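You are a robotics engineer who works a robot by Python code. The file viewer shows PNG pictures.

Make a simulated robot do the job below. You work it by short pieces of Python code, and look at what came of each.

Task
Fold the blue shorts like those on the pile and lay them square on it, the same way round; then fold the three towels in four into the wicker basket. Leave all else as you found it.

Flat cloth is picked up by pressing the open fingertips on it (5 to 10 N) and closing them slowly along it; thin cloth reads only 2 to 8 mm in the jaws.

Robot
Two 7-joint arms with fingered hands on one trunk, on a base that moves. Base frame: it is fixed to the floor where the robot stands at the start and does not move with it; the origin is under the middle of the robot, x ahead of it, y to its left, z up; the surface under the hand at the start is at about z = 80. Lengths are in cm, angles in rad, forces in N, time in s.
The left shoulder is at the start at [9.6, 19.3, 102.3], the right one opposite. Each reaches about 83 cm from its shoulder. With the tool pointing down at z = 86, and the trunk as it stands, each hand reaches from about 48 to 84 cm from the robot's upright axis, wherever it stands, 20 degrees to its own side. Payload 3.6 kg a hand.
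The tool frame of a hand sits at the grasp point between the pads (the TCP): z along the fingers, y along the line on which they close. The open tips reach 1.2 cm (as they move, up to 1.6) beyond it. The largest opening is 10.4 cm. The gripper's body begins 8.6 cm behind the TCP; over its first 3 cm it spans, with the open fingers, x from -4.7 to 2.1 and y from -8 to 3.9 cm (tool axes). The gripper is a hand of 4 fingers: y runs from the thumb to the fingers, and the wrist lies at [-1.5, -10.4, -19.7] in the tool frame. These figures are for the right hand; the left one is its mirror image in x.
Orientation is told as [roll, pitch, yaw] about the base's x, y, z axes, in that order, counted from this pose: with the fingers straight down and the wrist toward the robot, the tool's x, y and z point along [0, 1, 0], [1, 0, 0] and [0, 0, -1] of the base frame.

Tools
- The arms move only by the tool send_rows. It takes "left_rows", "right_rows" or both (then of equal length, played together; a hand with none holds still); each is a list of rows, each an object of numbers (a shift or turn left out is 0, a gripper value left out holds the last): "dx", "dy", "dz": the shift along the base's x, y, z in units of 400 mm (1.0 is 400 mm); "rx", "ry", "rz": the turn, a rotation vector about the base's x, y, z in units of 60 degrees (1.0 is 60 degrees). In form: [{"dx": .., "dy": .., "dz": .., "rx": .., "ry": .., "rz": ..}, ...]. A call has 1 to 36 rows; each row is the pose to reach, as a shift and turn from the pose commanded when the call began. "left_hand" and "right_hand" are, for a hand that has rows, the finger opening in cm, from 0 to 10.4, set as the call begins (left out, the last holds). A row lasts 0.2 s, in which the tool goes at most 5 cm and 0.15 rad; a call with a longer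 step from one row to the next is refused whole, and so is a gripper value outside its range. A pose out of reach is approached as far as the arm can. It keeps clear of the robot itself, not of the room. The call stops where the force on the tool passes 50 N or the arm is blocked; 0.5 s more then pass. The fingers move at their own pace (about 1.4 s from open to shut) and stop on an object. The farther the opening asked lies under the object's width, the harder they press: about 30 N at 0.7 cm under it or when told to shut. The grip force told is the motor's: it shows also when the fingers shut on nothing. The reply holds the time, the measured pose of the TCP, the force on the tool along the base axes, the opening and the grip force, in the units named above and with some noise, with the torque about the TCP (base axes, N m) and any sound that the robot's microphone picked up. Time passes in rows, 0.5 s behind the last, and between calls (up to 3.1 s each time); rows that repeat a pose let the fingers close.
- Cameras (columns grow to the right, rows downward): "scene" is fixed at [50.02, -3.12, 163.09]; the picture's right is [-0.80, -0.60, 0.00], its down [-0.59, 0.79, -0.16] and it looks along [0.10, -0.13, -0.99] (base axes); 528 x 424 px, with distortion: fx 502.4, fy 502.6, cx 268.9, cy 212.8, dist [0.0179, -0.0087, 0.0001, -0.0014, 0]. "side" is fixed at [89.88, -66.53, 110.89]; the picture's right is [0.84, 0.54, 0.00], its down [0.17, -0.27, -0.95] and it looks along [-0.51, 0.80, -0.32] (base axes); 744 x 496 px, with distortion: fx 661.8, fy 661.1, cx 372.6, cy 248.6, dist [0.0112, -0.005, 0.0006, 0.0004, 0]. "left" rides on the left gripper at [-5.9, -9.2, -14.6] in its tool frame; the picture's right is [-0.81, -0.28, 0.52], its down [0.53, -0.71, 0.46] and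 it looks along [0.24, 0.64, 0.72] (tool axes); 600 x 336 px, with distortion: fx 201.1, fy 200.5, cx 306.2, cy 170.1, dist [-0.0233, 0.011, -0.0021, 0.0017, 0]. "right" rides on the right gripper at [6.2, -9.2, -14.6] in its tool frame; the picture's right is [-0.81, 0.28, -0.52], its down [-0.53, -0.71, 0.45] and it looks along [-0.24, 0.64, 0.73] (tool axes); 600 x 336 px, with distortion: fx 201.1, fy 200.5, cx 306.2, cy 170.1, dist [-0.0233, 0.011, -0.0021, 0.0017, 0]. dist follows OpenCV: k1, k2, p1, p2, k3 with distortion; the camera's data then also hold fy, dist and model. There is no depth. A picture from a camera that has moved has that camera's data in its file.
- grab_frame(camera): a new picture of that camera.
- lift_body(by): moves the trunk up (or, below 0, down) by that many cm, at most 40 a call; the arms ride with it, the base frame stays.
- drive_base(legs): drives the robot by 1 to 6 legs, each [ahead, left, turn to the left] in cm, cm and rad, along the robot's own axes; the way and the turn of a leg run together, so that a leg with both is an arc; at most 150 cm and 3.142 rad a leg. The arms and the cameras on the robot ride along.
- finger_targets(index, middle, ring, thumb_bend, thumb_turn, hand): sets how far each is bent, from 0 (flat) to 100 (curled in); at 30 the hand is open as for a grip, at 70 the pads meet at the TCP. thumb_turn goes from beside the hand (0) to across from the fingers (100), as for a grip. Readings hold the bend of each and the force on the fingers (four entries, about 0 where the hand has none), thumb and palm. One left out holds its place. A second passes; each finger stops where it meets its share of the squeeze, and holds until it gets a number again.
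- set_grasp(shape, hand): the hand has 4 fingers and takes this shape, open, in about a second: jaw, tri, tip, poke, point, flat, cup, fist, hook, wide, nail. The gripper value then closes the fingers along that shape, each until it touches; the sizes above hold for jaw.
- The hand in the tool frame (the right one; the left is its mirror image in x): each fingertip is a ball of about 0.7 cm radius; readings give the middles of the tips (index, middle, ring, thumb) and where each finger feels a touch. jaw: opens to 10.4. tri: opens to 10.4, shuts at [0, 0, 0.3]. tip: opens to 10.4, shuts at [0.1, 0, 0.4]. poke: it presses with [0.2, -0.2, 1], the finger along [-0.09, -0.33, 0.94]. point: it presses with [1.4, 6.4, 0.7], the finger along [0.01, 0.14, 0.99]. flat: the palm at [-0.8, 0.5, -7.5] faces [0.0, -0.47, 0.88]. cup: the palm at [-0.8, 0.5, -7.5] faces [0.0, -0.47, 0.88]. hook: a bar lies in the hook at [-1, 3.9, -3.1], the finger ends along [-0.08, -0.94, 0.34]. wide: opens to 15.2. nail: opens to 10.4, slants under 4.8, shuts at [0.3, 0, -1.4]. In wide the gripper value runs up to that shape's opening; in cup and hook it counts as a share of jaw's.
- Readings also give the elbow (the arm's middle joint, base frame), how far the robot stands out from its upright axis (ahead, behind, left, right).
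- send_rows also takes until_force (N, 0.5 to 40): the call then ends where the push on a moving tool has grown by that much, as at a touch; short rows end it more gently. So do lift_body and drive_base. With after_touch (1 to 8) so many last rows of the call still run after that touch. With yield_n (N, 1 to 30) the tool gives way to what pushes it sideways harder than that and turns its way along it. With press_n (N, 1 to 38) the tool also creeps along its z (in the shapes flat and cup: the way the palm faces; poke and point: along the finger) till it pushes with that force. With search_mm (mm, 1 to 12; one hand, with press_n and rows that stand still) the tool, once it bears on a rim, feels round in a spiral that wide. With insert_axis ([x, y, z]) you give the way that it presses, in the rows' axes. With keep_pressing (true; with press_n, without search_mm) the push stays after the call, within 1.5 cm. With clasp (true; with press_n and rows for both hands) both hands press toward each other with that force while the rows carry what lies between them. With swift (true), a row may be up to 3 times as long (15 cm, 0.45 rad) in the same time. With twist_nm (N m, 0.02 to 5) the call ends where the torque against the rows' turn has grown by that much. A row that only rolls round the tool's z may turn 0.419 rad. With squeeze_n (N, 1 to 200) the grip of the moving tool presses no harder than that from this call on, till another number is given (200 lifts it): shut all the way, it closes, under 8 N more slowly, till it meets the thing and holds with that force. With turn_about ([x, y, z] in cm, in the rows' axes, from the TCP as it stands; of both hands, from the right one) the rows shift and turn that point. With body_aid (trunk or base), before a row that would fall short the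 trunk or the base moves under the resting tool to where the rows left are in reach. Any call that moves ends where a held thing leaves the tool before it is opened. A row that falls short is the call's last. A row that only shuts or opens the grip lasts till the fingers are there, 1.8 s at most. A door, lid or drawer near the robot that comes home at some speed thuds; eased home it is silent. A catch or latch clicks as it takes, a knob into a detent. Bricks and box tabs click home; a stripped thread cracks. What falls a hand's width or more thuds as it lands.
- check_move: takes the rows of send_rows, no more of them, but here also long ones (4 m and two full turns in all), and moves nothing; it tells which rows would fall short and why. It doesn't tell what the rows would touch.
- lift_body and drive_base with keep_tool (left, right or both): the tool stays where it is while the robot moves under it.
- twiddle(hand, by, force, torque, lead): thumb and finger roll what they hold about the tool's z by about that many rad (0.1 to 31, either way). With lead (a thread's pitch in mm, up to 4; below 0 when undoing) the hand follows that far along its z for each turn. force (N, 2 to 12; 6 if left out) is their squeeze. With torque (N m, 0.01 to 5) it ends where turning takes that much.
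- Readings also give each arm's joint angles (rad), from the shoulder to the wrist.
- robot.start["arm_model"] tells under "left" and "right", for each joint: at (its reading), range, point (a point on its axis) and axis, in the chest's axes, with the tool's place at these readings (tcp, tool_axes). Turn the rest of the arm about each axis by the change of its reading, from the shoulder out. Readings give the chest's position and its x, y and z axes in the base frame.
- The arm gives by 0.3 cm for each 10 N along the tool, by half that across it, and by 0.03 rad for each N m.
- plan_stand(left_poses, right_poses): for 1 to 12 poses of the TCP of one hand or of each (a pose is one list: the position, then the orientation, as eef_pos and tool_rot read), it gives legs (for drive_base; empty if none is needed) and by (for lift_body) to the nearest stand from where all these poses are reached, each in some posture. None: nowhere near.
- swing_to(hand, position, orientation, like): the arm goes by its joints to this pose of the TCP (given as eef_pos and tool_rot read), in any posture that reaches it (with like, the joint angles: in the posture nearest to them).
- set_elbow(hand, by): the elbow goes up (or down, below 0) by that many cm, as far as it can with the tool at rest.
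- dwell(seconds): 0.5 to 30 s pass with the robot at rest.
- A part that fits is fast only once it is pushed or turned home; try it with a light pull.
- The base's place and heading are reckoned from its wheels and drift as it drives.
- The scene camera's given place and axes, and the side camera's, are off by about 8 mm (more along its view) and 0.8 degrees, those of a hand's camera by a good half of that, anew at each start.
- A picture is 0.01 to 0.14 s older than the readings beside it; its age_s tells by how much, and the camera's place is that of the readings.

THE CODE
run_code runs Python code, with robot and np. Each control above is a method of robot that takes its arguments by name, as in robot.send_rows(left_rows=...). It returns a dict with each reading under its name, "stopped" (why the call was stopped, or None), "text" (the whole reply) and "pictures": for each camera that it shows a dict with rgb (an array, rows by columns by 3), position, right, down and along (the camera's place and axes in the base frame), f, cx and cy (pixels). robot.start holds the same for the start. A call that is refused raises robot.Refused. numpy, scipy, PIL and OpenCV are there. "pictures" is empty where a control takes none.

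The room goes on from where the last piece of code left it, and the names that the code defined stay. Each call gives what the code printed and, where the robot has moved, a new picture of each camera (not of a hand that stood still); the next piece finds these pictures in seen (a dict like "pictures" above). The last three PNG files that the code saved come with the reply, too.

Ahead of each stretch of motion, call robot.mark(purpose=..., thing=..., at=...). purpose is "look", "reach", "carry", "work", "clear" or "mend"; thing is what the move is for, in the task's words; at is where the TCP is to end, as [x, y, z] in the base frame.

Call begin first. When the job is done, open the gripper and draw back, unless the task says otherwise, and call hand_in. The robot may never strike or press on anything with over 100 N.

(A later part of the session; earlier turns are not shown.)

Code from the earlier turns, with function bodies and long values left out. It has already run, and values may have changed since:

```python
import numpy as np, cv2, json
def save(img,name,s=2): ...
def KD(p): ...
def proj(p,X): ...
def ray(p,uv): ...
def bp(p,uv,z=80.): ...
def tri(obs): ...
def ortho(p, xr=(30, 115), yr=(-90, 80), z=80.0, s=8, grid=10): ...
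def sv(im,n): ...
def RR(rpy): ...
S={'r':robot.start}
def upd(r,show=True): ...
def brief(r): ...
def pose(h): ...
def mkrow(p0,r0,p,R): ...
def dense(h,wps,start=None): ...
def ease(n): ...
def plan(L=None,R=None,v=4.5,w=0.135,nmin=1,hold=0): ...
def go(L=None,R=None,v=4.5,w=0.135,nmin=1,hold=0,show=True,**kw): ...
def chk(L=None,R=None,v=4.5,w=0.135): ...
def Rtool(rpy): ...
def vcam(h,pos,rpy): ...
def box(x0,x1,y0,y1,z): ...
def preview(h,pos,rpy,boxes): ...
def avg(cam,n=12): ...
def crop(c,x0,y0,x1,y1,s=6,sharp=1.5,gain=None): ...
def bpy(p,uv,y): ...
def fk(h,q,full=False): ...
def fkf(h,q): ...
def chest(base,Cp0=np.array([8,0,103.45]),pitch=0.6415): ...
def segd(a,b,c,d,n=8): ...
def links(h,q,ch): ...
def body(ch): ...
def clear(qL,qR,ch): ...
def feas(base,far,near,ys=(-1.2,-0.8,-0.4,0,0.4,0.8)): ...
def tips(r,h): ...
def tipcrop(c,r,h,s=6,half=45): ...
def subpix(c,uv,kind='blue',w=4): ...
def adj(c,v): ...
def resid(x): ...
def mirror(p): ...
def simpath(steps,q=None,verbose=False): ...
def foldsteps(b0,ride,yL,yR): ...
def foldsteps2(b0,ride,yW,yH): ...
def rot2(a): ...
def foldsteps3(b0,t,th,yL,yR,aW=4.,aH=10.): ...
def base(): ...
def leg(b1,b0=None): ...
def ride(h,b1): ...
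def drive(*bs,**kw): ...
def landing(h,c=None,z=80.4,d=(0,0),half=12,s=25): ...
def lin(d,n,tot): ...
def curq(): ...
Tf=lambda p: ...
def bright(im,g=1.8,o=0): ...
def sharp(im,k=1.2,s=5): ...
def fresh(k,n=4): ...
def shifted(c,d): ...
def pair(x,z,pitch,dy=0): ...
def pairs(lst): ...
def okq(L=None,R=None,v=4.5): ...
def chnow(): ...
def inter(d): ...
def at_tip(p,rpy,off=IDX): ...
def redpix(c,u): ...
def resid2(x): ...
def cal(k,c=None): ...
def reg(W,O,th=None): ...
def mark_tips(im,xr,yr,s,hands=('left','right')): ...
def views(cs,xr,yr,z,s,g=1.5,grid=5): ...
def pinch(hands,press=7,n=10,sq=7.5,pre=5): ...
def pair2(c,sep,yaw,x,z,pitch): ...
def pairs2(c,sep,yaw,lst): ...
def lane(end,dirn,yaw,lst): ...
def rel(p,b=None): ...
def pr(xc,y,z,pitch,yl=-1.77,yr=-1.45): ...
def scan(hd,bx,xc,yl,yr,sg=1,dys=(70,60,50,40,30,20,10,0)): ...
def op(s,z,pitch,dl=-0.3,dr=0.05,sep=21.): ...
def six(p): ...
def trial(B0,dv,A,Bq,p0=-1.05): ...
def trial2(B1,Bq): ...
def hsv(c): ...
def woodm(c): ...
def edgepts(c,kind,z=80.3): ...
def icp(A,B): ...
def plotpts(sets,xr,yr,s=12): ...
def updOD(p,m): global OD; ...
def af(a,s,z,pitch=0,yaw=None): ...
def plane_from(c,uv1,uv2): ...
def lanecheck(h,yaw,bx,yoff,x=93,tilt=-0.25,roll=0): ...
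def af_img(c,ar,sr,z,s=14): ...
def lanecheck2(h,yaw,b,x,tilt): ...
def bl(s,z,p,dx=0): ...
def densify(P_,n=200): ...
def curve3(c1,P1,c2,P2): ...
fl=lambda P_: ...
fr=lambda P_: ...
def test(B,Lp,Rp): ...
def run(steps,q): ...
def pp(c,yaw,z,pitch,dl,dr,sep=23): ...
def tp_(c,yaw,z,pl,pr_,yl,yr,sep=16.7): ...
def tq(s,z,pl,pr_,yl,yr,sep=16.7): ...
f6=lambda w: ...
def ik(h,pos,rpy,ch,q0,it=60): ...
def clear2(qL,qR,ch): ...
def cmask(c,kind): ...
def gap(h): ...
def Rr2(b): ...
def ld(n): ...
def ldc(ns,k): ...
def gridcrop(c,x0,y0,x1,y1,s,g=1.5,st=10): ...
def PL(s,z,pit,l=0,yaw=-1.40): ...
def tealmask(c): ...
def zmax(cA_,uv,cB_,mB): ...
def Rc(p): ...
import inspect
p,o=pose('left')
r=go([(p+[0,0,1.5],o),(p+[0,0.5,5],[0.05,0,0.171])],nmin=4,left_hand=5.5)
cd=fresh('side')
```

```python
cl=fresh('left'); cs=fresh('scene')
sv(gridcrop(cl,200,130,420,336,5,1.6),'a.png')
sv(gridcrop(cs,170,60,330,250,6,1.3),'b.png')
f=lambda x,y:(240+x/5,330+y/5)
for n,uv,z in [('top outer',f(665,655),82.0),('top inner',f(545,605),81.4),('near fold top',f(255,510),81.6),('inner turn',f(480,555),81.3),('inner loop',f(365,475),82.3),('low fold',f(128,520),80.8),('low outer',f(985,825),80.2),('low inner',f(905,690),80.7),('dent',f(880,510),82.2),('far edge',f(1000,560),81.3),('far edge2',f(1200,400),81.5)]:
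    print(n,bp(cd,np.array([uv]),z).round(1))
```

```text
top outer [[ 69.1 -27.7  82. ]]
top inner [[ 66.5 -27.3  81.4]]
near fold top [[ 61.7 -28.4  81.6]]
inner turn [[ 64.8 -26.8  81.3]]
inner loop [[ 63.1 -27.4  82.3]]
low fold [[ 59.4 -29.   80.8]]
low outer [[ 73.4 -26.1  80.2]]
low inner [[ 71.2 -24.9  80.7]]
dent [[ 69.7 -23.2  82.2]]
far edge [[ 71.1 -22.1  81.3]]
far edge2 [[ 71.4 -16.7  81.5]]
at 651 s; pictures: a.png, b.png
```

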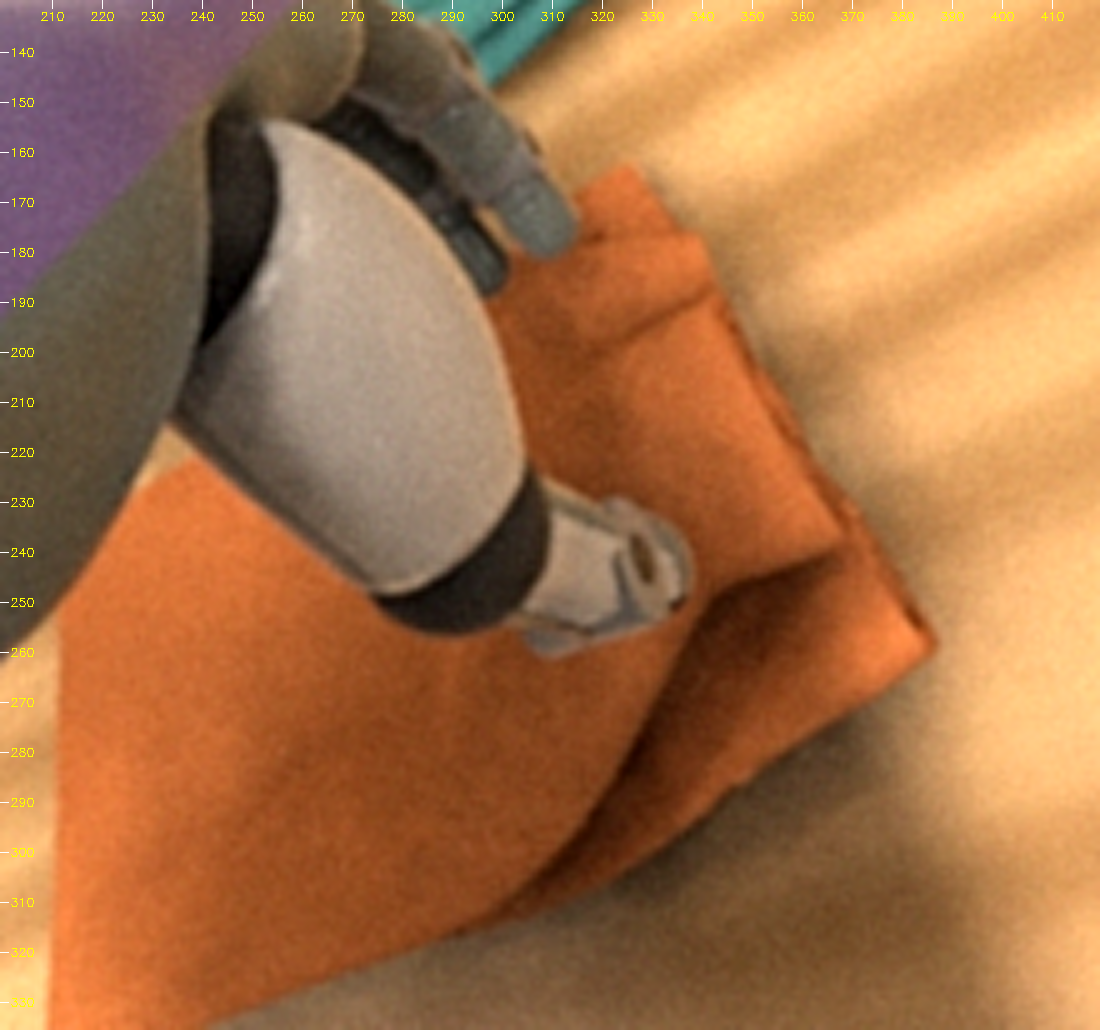

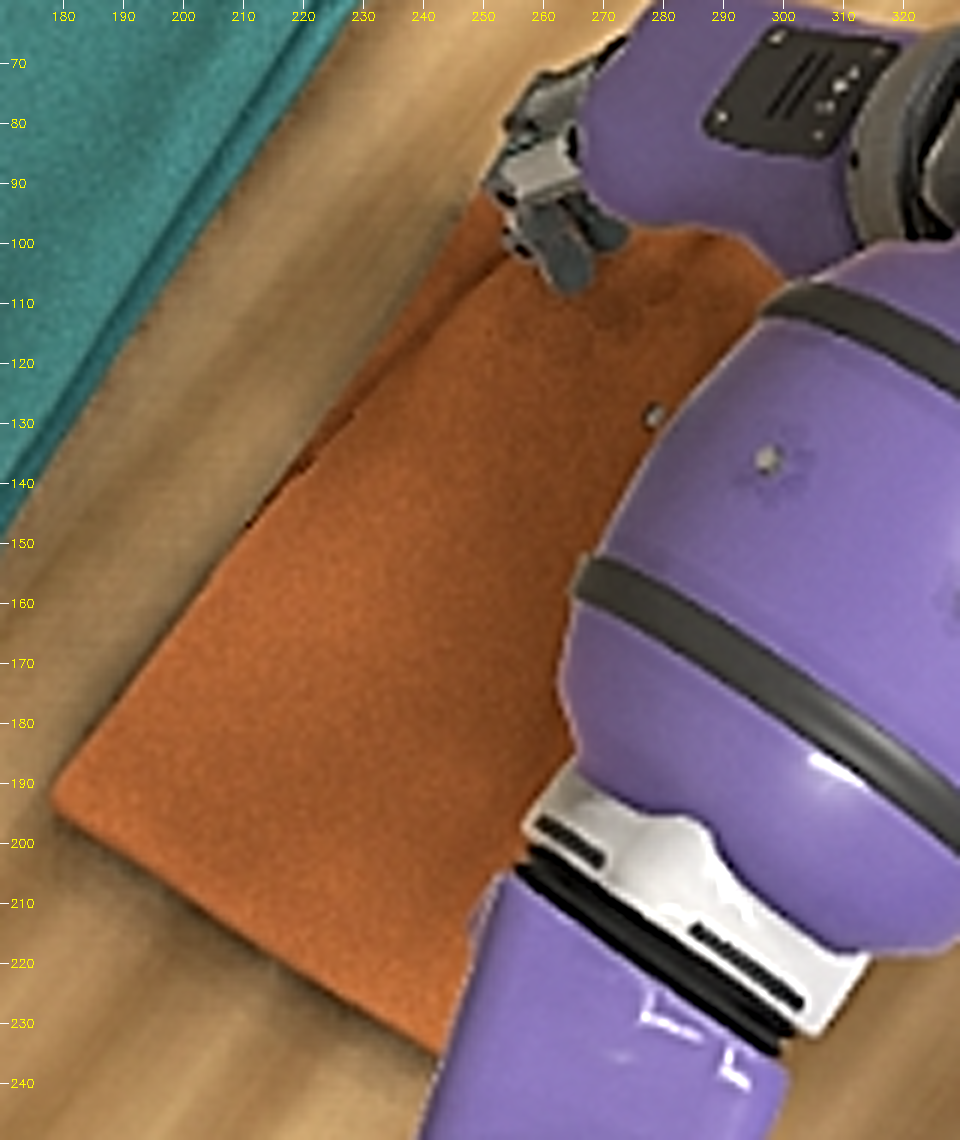

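```python
L=[([64.3,-22,91],[0,0,-0.1]),([63,-12,91],[0,0,-1.0]),([62.8,-9,90],[0,0,-1.42])]
R=[([67.8,-44,94],[0,0,1.3]),([67.3,-36,88],[0,0,1.72])]
print(okq(L,R))
run([(base(),list(L[0][0])+L[0][1],[68,-52,98,0,-.08,.8]),(base(),list(L[1][0])+L[1][1],R[0][0]+R[0][1]),(base(),L[2][0]+L[2][1],R[1][0]+R[1][1])],curq())
```

```text
every row is in reach
[ 14.8 -37.4   0.2] [ 64. -22.  91.] [0. 0.] [21.8  9.9] [[43.0, 6.0, 103.0], [43.0, -82.0, 106.0]] [ 2.2  0.7 -1.3  2.1  1.2 -1.5  1.1] [ 2.4  1.3 -1.3  2.   1.7 -1.2  0.2]
[ 14.8 -37.4   0.2] [ 63 -12  91] [0. 0.] [24.5 19.6] [[35.0, 11.0, 101.0], [50.0, -77.0, 105.0]] [ 2.1  1.  -1.2  1.8  1.8 -1.3 -0.4] [ 2.3  1.  -1.4  1.9  1.9 -1.2 -0.3]
[ 14.8 -37.4   0.2] [63. -9. 90.] [0. 0.] [19.4 22.3] [[37.0, 10.0, 101.0], [55.0, -70.0, 103.0]] [ 2.1  1.  -1.1  1.6  2.  -1.5 -0.9] [ 2.2  0.8 -1.4  1.7  2.  -1.2 -0.7]
at 651 s; pictures: scene, side
```

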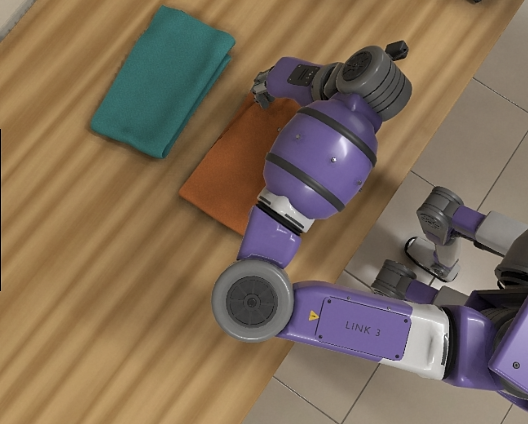

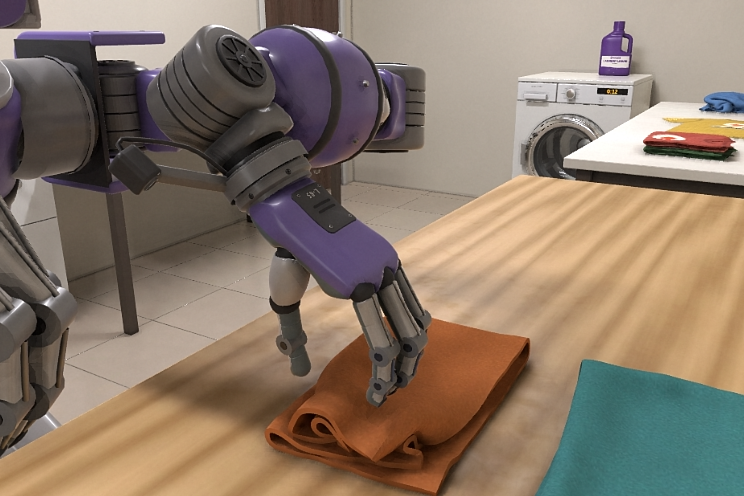

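```python
robot.mark(purpose='reach',thing='orange towel',at=[67.3,-36,88])
r=go(L,R)
cr=fresh('right'); cs=fresh('scene'); cd=fresh('side')
sv(gridcrop(cr,150,40,450,290,4,1.5),'a.png')
sv(gridcrop(cs,170,60,330,250,6,1.3),'b.png')
sv(crop(cd,240,330,480,496,5,gain=(0,1.4)),'c.png')
```

```text
t 654.6 stopped: None base [14.78, -37.36, 0.166]
  left [62.81, -9.08, 90.04] [-0.003, -0.005, -1.415] F [-0.1, 0.1, -0.2] w 5.44 gf 0.0 ff [0.0, 0.0, 0.0, 0.0, 0.0, 0.0] elb [36.9, 10.3, 100.1]
  right [67.26, -36.01, 88.03] [0.0, 0.0, 1.723] F [-0.1, 0.2, -1.5] w 4.64 gf 0.1 ff [0.0, 0.0, 0.1, 0.0, 0.1, 0.1] elb [54.6, -69.8, 102.3]
  >> left joints allow a turn about the tool's z of: [2.094, -4.014] | right joints allow a turn about the tool's z of: [3.84, -2.269] | stops so far: 1
at 655 s; pictures: scene, right, left, side, a.png, b.png, c.png
```

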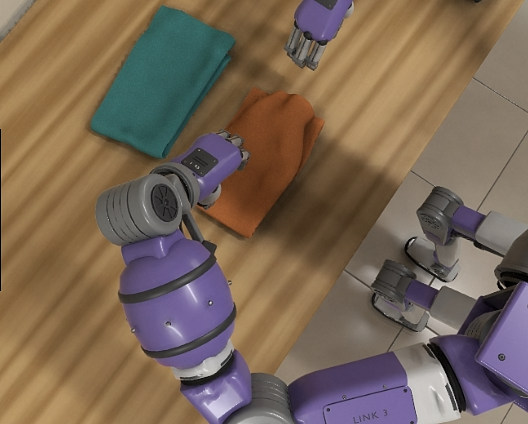

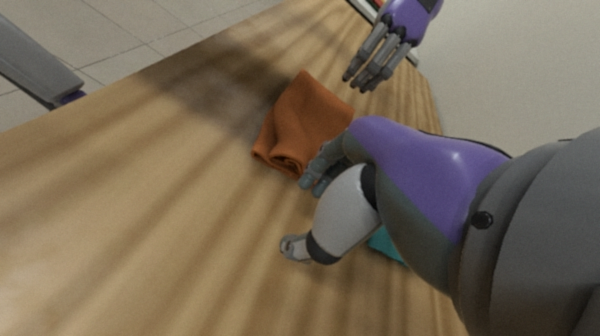

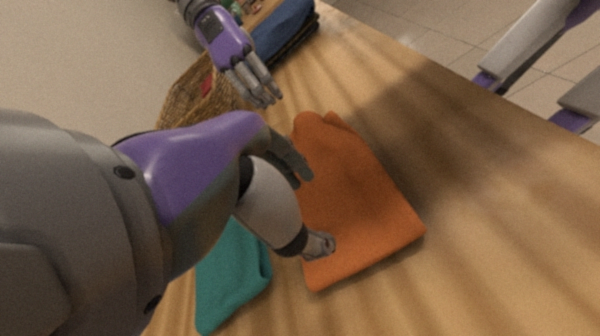

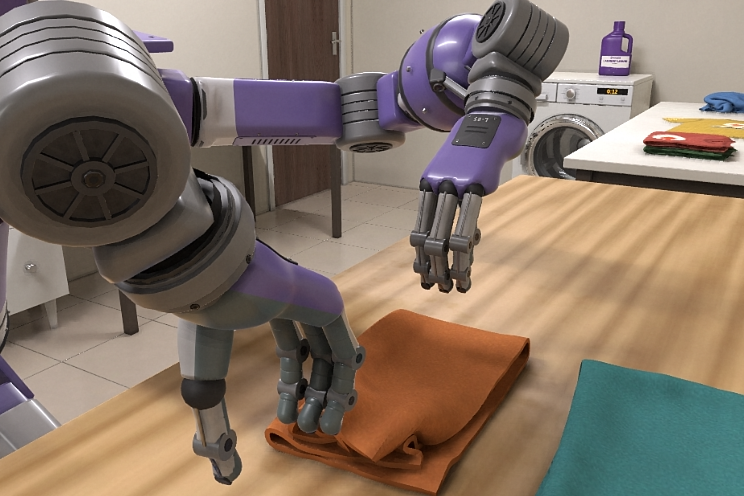

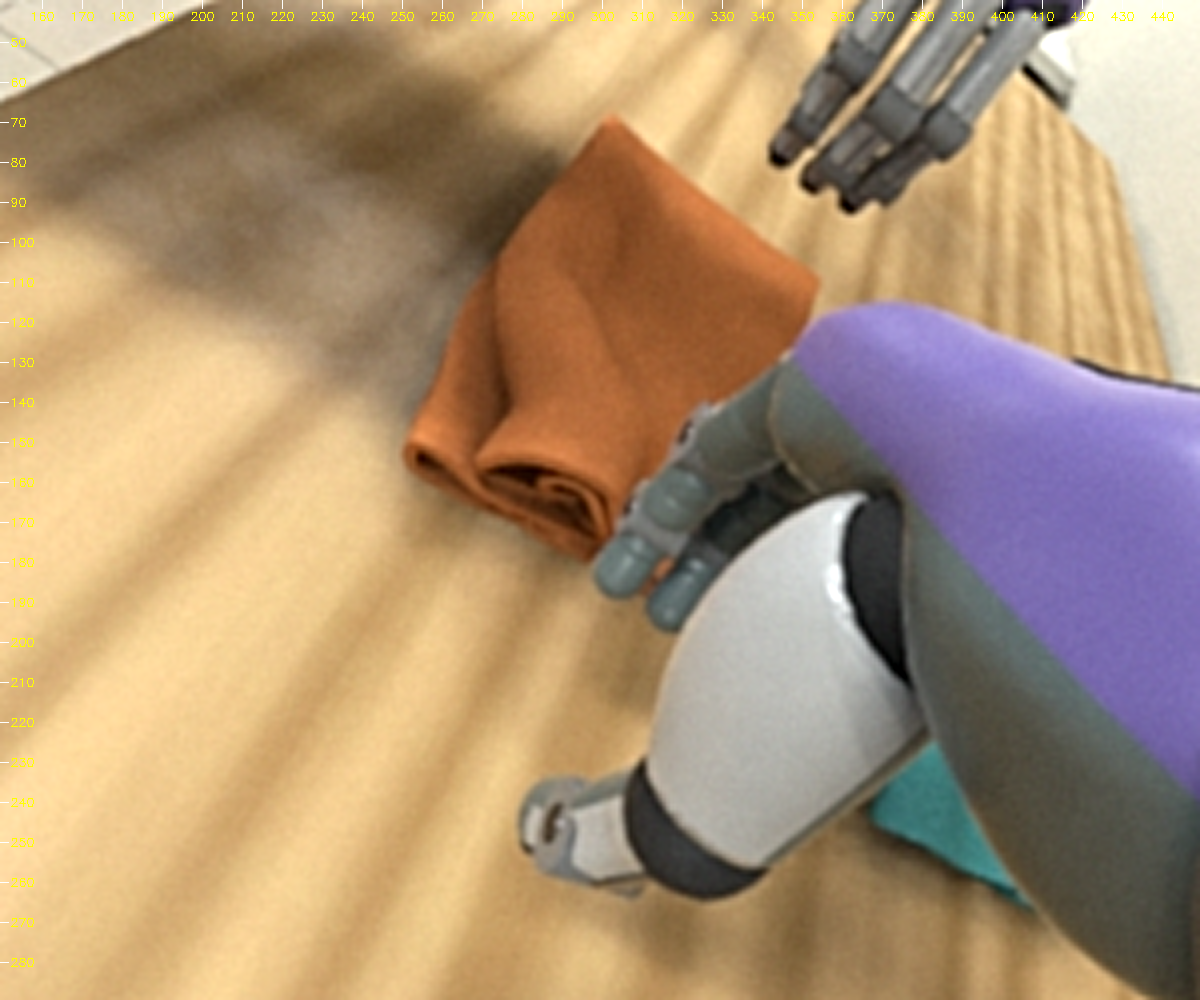

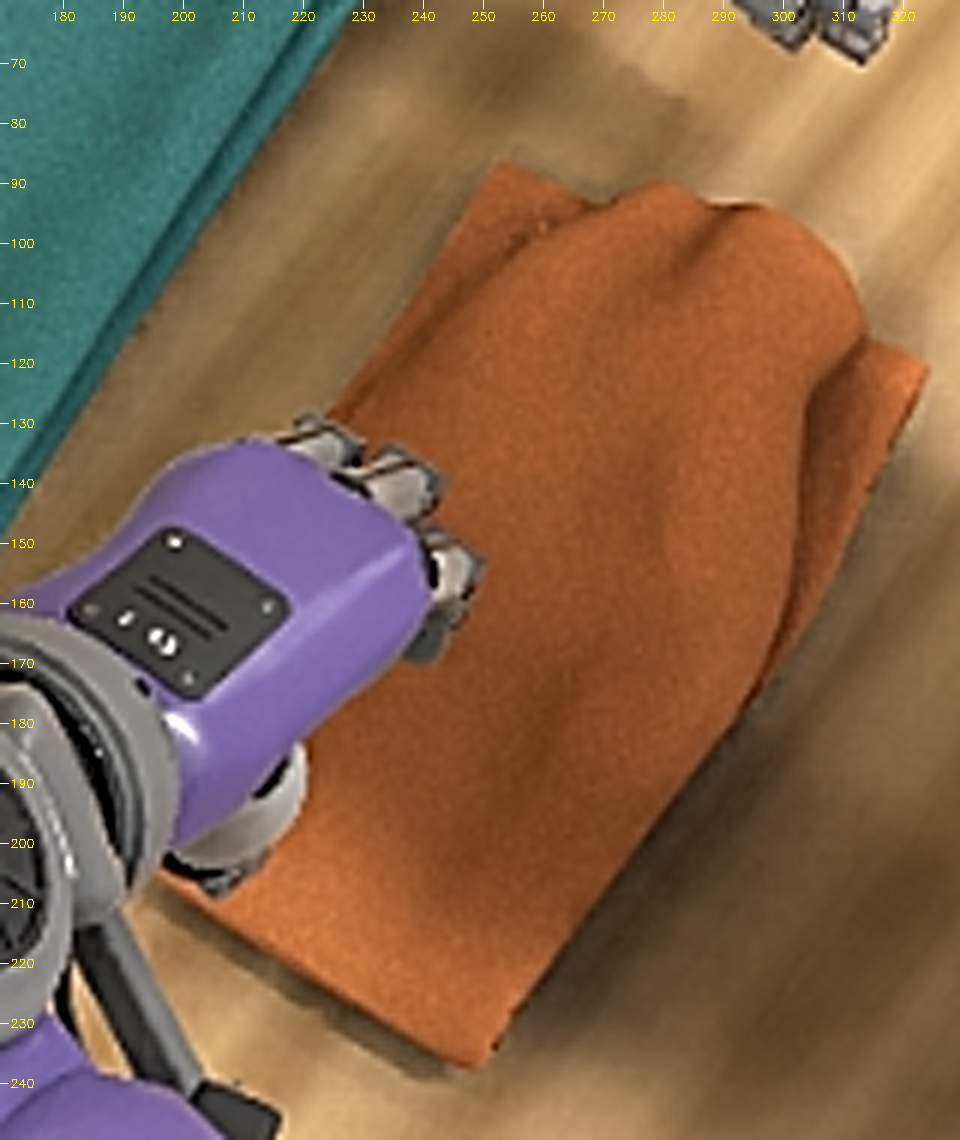

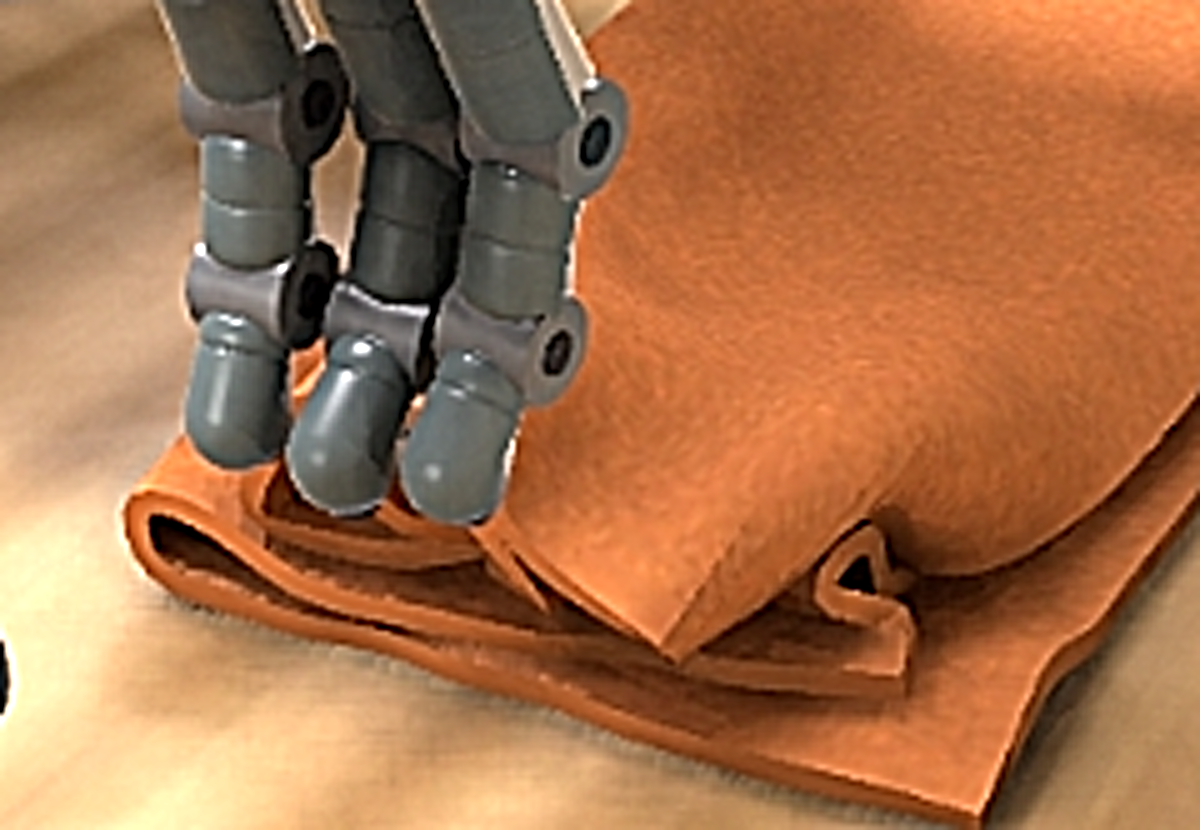

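```python
for n,uv,z in [('fold far',(178,192),81.2),('fold near',(249,237),81.2),('tail near',(324,121),81),('tail far',(253,86),80.3)]:
    print(n,bp(cs,np.array([uv],float),z).round(1))
cl=fresh('left')
for n,uv,z in [('fold far',(312,292),81.0),('fold near',(426,231),81.0)]:
    print(n,bp(cl,np.array([uv],float),z).round(1))
sv(views([cs,cl],(50,80),(-35,5),81.5,20,1.3),'a.png')
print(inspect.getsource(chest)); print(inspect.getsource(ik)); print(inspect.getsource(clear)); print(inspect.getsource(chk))
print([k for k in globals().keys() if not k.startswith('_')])
```

```text
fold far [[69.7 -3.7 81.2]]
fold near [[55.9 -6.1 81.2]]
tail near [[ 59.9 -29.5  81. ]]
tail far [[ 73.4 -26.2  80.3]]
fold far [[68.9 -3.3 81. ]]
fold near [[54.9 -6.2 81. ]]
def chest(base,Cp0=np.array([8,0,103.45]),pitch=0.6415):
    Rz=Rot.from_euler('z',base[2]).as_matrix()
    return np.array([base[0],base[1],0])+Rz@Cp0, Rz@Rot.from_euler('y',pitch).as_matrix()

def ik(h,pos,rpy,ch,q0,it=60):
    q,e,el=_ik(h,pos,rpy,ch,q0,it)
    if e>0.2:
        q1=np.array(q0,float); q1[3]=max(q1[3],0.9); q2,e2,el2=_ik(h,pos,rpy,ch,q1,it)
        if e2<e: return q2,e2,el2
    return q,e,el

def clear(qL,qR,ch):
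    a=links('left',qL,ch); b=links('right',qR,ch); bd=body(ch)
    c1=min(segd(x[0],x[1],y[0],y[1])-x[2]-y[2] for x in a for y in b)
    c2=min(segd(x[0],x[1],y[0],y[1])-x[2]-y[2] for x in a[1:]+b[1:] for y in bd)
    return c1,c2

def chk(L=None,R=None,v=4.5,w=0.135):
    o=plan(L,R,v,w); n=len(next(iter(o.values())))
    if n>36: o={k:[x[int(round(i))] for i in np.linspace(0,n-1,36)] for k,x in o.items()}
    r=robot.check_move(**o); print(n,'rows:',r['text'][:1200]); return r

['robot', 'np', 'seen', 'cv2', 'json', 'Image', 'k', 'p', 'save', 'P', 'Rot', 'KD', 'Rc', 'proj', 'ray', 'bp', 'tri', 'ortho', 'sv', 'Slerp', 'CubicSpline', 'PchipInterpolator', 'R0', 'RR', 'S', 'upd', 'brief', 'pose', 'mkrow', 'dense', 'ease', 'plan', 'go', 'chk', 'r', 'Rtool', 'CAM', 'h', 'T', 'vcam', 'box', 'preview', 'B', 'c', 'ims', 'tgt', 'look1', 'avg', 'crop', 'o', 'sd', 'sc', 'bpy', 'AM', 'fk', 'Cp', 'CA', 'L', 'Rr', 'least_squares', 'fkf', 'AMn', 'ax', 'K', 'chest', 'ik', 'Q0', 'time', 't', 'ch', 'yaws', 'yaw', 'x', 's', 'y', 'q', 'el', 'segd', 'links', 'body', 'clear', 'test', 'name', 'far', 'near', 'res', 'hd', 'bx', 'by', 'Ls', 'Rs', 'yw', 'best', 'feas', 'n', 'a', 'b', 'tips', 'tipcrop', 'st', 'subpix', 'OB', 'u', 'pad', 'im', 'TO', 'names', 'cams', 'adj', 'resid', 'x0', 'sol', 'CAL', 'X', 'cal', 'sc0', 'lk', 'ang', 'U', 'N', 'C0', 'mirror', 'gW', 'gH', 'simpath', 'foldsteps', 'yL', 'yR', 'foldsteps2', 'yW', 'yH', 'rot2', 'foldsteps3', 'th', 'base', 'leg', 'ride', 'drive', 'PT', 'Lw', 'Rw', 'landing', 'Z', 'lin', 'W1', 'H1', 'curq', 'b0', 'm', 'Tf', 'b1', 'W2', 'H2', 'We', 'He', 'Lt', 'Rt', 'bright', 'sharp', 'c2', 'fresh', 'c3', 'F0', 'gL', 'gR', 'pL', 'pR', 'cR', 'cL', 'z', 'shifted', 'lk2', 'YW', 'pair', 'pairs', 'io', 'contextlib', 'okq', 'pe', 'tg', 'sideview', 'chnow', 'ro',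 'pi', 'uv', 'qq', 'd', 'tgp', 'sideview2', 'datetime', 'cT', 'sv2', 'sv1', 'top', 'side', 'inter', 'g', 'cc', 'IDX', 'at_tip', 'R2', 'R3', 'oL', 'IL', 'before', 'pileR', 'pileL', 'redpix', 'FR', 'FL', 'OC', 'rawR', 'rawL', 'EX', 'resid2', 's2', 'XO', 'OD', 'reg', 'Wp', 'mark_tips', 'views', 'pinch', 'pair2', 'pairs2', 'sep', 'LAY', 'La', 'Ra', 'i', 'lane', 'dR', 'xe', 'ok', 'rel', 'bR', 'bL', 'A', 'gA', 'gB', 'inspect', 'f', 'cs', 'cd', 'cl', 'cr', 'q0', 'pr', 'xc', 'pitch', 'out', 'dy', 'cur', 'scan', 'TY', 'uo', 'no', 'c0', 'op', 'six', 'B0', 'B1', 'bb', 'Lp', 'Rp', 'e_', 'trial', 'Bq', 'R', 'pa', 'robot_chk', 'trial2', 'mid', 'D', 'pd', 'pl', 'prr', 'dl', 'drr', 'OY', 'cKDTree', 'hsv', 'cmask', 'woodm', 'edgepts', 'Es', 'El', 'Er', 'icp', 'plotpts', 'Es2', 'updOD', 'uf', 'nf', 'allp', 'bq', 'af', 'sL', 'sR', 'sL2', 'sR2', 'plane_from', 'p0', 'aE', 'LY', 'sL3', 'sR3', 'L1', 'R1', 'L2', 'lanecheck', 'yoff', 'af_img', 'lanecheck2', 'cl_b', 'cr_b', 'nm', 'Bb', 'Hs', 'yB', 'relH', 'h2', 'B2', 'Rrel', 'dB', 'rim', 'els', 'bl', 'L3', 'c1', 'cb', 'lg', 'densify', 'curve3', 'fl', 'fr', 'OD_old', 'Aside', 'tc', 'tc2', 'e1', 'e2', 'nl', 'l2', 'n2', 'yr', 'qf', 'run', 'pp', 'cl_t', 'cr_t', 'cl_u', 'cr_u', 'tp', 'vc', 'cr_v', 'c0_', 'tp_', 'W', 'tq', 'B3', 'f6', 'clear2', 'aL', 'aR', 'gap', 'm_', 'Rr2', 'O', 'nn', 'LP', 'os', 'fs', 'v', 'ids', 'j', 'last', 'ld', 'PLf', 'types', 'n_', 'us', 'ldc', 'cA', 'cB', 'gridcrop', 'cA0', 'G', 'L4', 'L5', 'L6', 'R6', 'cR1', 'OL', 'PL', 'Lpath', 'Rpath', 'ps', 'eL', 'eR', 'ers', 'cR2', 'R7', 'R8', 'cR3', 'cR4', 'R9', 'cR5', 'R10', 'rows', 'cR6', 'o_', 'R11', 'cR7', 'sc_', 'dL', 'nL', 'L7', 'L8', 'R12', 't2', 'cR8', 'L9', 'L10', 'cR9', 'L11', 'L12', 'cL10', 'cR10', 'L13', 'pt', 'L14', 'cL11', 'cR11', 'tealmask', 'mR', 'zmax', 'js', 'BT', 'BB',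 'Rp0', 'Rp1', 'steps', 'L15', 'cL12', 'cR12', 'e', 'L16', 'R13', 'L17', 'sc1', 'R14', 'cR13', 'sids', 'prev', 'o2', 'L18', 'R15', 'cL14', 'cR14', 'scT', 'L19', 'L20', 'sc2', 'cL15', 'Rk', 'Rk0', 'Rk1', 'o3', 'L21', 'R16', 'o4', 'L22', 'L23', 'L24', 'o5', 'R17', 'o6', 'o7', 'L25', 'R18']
at 655 s; pictures: a.png
```

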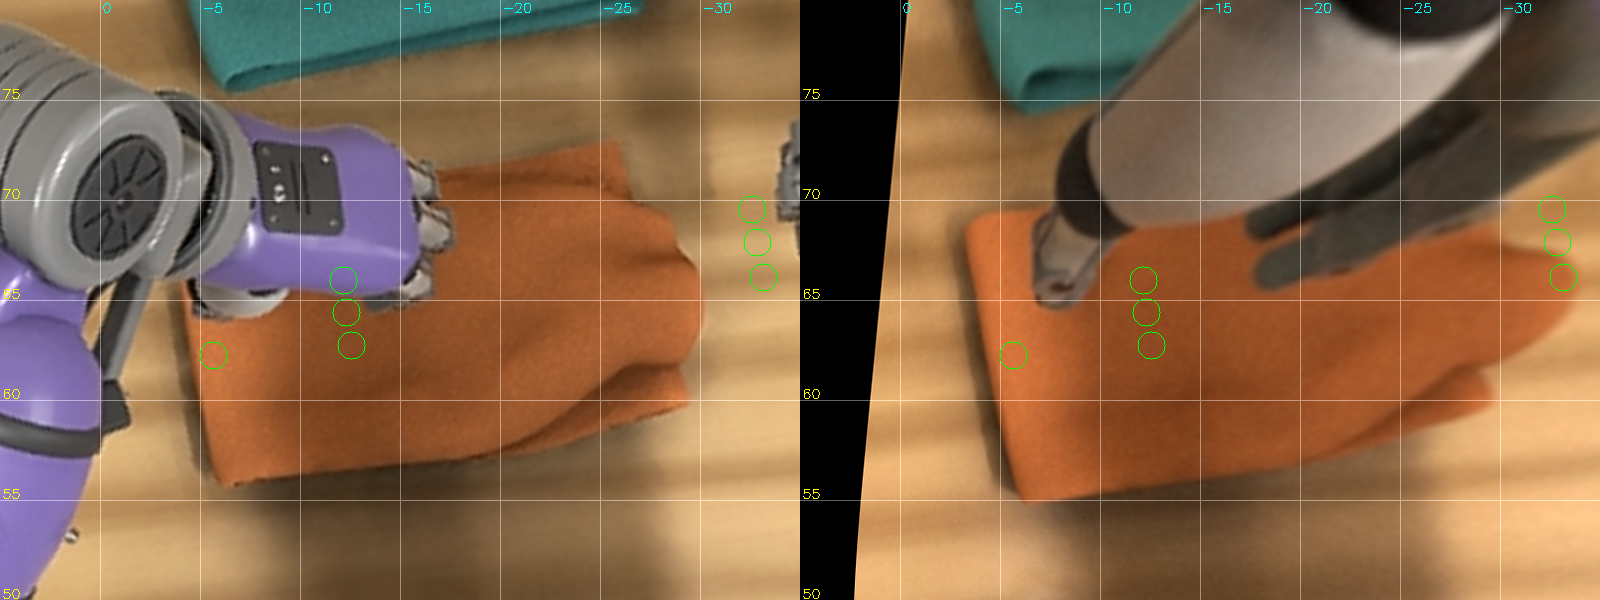

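```python
for n in ['L12','L13','L14','L15','L16','L17','L18','L19','L20','L21','L22','L23','L24','L25','R13','R14','R15','R16','R17','R18','BT','BB']:
    x=globals()[n]
    try: print(n,[(np.round(a,1).tolist(),np.round(b,2).tolist()) for a,b in x])
    except Exception as e: print(n,x)
```

```text
L12 [([100.9, -79.0, 92.5], [-0.0, -0.08, -1.4]), ([100, -72, 97], [0.0, -0.1, -1.4]), ([100, -52, 98], [0.0, -0.1, -1.4])]
L13 [([103.5, -57.5, 94.5], [0.15, -0.02, -1.41]), ([106.5, -61.6, 89.5], [0.25, 0.03, -1.42]), ([107.1, -62.2, 85.8], [0.25, 0.03, -1.42])]
L14 [([106.5, -57.0, 84.9], [0.25, 0.03, -1.42]), ([105.8, -57.0, 89.9], [0.25, 0.03, -1.42]), ([102, -53, 97], [0.05, -0.08, -1.4])]
L15 [([102.6, -66.0, 95.5], [0.08, -0.03, -1.32]), ([103.3, -76.6, 92.0], [0.1, 0.03, -1.25]), ([103.3, -77.2, 89.3], [0.1, 0.03, -1.25])]
L16 [([100.2, -68.0, 100.0], [0.0, -0.25, -1.33]), ([98.3, -62.0, 108.0], [0.0, -0.4, -1.38]), ([96, -55, 115], [0.0, -0.55, -1.43]), ([92.5, -45.0, 116.0], [0.0, -0.55, -1.48]), ([89, -37, 111], [0.0, -0.45, -1.5])]
L17 [([88.2, -32.0, 106.0], [0.0, -0.38, -1.42]), ([86.8, -25.0, 99.5], [0.0, -0.28, -1.37]), ([85.3, -18.0, 92.0], [0.0, -0.15, -1.36]), ([84.0, -12.0, 86.5], [0.0, -0.05, -1.36]), ([82.8, -6.5, 84.0], [0.0, 0.0, -1.36])]
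L18 [([83.2, -8.8, 87.2], [0.0, -0.08, -1.34]), ([85.0, -17.0, 91.5], [0.0, -0.15, -1.33]), ([88, -29, 96], [0.0, -0.18, -1.33]), ([96, -55, 98], [0.02, -0.18, -1.33]), ([100.5, -74.0, 93.0], [0.03, -0.2, -1.31]), ([101.0, -77.0, 88.5], [0.03, -0.2, -1.31])]
L19 [([98.3, -66.0, 99.0], [0.0, -0.3, -1.34]), ([96.5, -60.0, 107.0], [0.0, -0.42, -1.35]), ([93.5, -53.0, 114.5], [0.0, -0.56, -1.35]), ([86, -44, 117], [0.0, -0.62, -1.33]), ([77.0, -41.0, 115.5], [0.0, -0.6, -1.33]), ([70.5, -40.5, 111.0], [0.0, -0.52, -1.33])]
L20 [([69, -36, 106], [0.0, -0.45, -1.34]), ([67.6, -30.0, 99.5], [0.0, -0.35, -1.35]), ([66.2, -23.0, 92.0], [0.0, -0.24, -1.36]), ([65.0, -17.0, 86.5], [0.0, -0.13, -1.36]), ([63.7, -10.5, 83.6], [0.0, -0.06, -1.36])]
L21 [([63.9, -11.6, 88.2], [0.0, -0.08, -1.38]), ([65.8, -23.0, 89.0], [0.0, -0.04, -1.44]), ([66.8, -30.4, 86.0], [0.0, 0.0, -1.47]), ([66.8, -30.6, 83.6], [0.0, 0.0, -1.47])]
L22 [([66.3, -32.6, 86.5], [0.1, 0.0, -0.2]), ([66.3, -33.0, 84.0], [0.15, 0.0, 0.08]), ([66.3, -33.0, 82.2], [0.15, 0.0, 0.08])]
L23 [([66.3, -32.0, 85.5], [0.15, 0.0, 0.08]), ([65.4, -24.0, 95.0], [0.08, -0.15, 0.05])]
L24 [([64.3, -12.0, 103.5], [0.0, -0.2, 0.05]), ([63.2, -1.0, 102.5], [-0.05, -0.15, 0.08]), ([62.4, 6.0, 98.0], [-0.1, -0.1, 0.1])]
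L25 [([63, -1, 101], [-0.05, -0.15, 0.1]), ([63.6, -11.0, 100.3], [0.0, -0.2, 0.1]), ([64.2, -20.5, 94.0], [0.08, -0.14, 0.12]), ([64.5, -25.8, 87.5], [0.12, -0.05, 0.15]), ([64.5, -26.5, 84.0], [0.12, 0.0, 0.17])]
R13 [([74, -93, 107], [0.0, -0.12, 0.15]), ([65, -104, 106], [0.0, -0.12, 0.1])]
R14 [([78, -88, 104], [0.0, -0.1, 0.2]), ([90, -72, 98], [0.0, -0.06, 0.35]), ([96.5, -66.0, 92.0], [0.0, -0.03, 0.4])]
R15 [([92, -74, 99], [0.0, -0.06, 0.33]), ([78, -89, 106], [0.0, -0.12, 0.16])]
R16 [([64.6, -106.9, 106.0], [0.0, -0.12, 0.1])]
R17 [([65.8, -45.0, 96.0], [0.0, -0.06, 0.25]), ([66.2, -32.0, 87.5], [0.0, 0.0, -0.08]), ([66.2, -30.1, 84.0], [0.0, 0.0, -0.12])]
R18 [([67, -38, 94], [0.0, -0.03, 0.4]), ([68, -52, 98], [0.0, -0.08, 0.8])]
BT (15, -37, 0.15)
BB (33, -73, 0.2)
at 655 s; pictures: none, as the robot has not moved
```

```python
robot.mark(purpose='reach',thing='orange towel',at=[62.4,-9.0,83.2])
r=go([([62.4,-9.0,83.3],[0,0,-1.40])],[([68,-42,92],[0,-0.03,1.6])])
r=pinch(['left'],press=6,pre=3,n=7)
print(gap('left'))
cd=fresh('side'); sv(crop(cd,330,240,570,440,5,gain=(0,1.4)),'a.png')
```

```text
t 655.5 stopped: None base [14.78, -37.36, 0.166]
  left [62.37, -8.96, 83.27] [0.002, 0.0, -1.405] F [-0.1, 0.1, 0.2] w 5.44 gf 0.2 ff [0.1, 0.0, 0.1, 0.1, 0.0, 0.0] elb [35.2, 11.0, 97.9]
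  right [67.97, -42.01, 92.03] [0.002, -0.033, 1.599] F [0.0, 0.4, -1.5] w 4.64 gf 0.1 ff [0.1, 0.0, 0.0, 0.1, 0.0, 0.0] elb [51.6, -74.2, 103.7]
  >> left joints allow a turn about the tool's z of: [2.269, -3.491] | right joints allow a turn about the tool's z of: [3.84, -2.269] | stops so far: 1
pressed [('left', [62.38, -8.98, 82.65], [-0.1, 0.5, 2.0])]
t 659.3 stopped: None base [14.78, -37.36, 0.166]
  left [62.39, -9.01, 82.37] [0.005, -0.003, -1.405] F [-0.4, -0.8, 5.6] w 0.79 gf 7.6 ff [0.0, 0.0, 0.1, 0.1, 0.1, 0.0] elb [35.1, 11.0, 97.5]
  right [67.95, -42.02, 92.05] [0.002, -0.031, 1.599] F [-0.3, 0.4, -1.6] w 4.64 gf 0.0 ff [0.0, 0.0, 0.0, 0.1, 0.0, 0.1] elb [51.6, -74.1, 103.7]
  >> left joints allow a turn about the tool's z of: [2.269, -3.491] | stops so far: 1
2.65
at 660 s; pictures: scene, right, left, side, a.png
```

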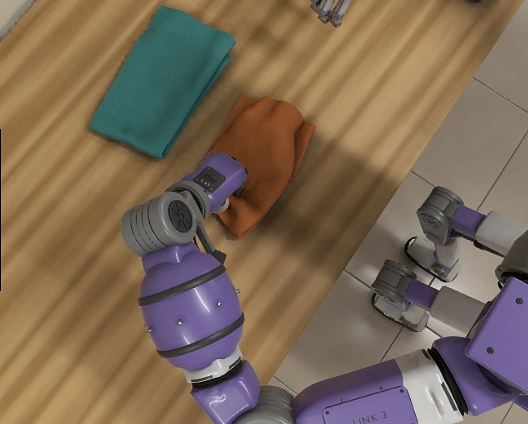

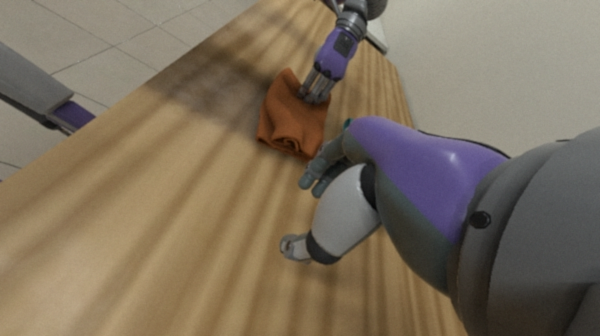

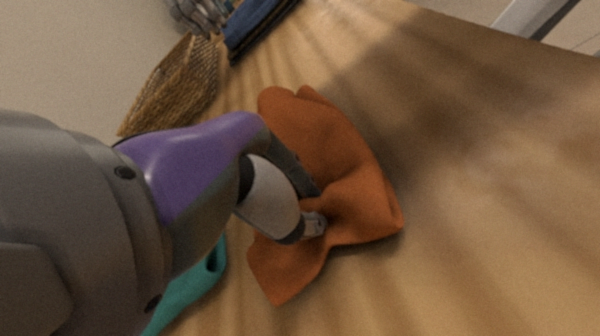

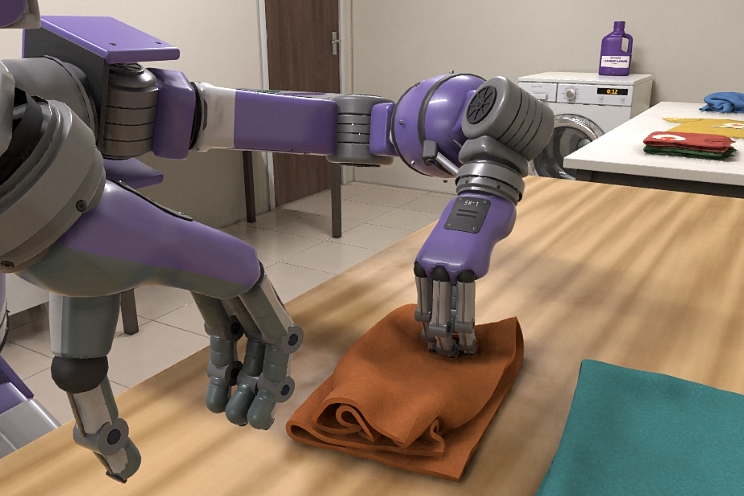

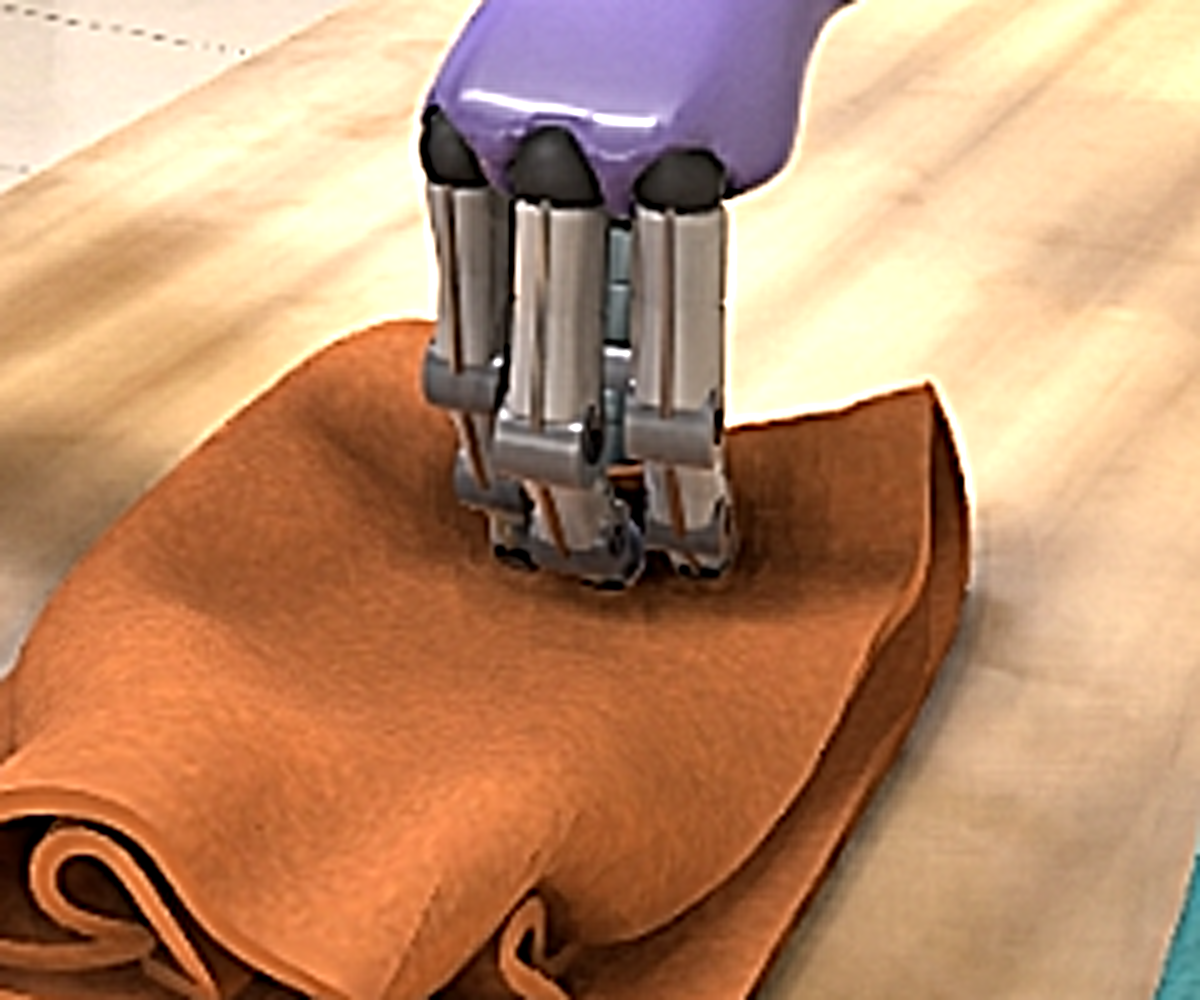

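```python
p,o=pose('left')
robot.mark(purpose='carry',thing='orange towel',at=[65.5,-24,110])
go([(p+[0,0,.3],o)],nmin=2,left_hand=0,squeeze_n=24); print(gap('left'))
L=[([62.6,-10.5,87],[0,-0.08,-1.40]),([63.6,-16,97],[0,-0.28,-1.40]),([65,-22,110],[0,-0.52,-1.40])]
print(okq(L))
if okq(L).startswith('every'):
    go(L,v=3.0); print(gap('left'))
    cd=fresh('side'); sv(crop(cd,280,150,560,480,3,gain=(0,1.4)),'a.png')
    cr=fresh('right'); sv(gridcrop(cr,200,0,500,250,4,1.5),'b.png')
```

```text
t 660.4 stopped: None base [14.78, -37.36, 0.166]
  left [62.37, -8.98, 82.49] [0.004, -0.002, -1.407] F [0.3, 0.0, 3.5] w 0.36 gf 24.3 ff [0.0, 0.0, 0.1, 0.0, 0.0, 0.0] elb [35.1, 11.0, 97.5]
  right [67.96, -42.0, 92.04] [0.002, -0.031, 1.599] F [-0.3, -0.3, -1.5] w 4.64 gf 0.3 ff [0.0, 0.0, 0.1, 0.0, 0.0, 0.1] elb [51.6, -74.1, 103.7]
  >> left joints allow a turn about the tool's z of: [2.269, -3.491] | stops so far: 1
2.17
every row is in reach
t 663.6 stopped: None base [14.78, -37.36, 0.166]
  left [65.0, -21.94, 109.87] [-0.003, -0.513, -1.4] F [0.1, 0.0, -0.8] w 0.0 gf 23.6 ff [0.1, 0.0, 0.0, 0.0, 0.0, 0.0] elb [42.4, 6.2, 104.3]
  right [67.98, -41.99, 92.04] [0.002, -0.031, 1.599] F [-0.2, -0.2, -1.6] w 4.64 gf 0.0 ff [0.1, 0.0, 0.0, 0.0, 0.1, 0.0] elb [51.6, -74.1, 103.7]
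  >> left joints allow a turn about the tool's z of: [1.047, -3.142] | stops so far: 1
1.9
at 664 s; pictures: scene, left, side, a.png, b.png
```

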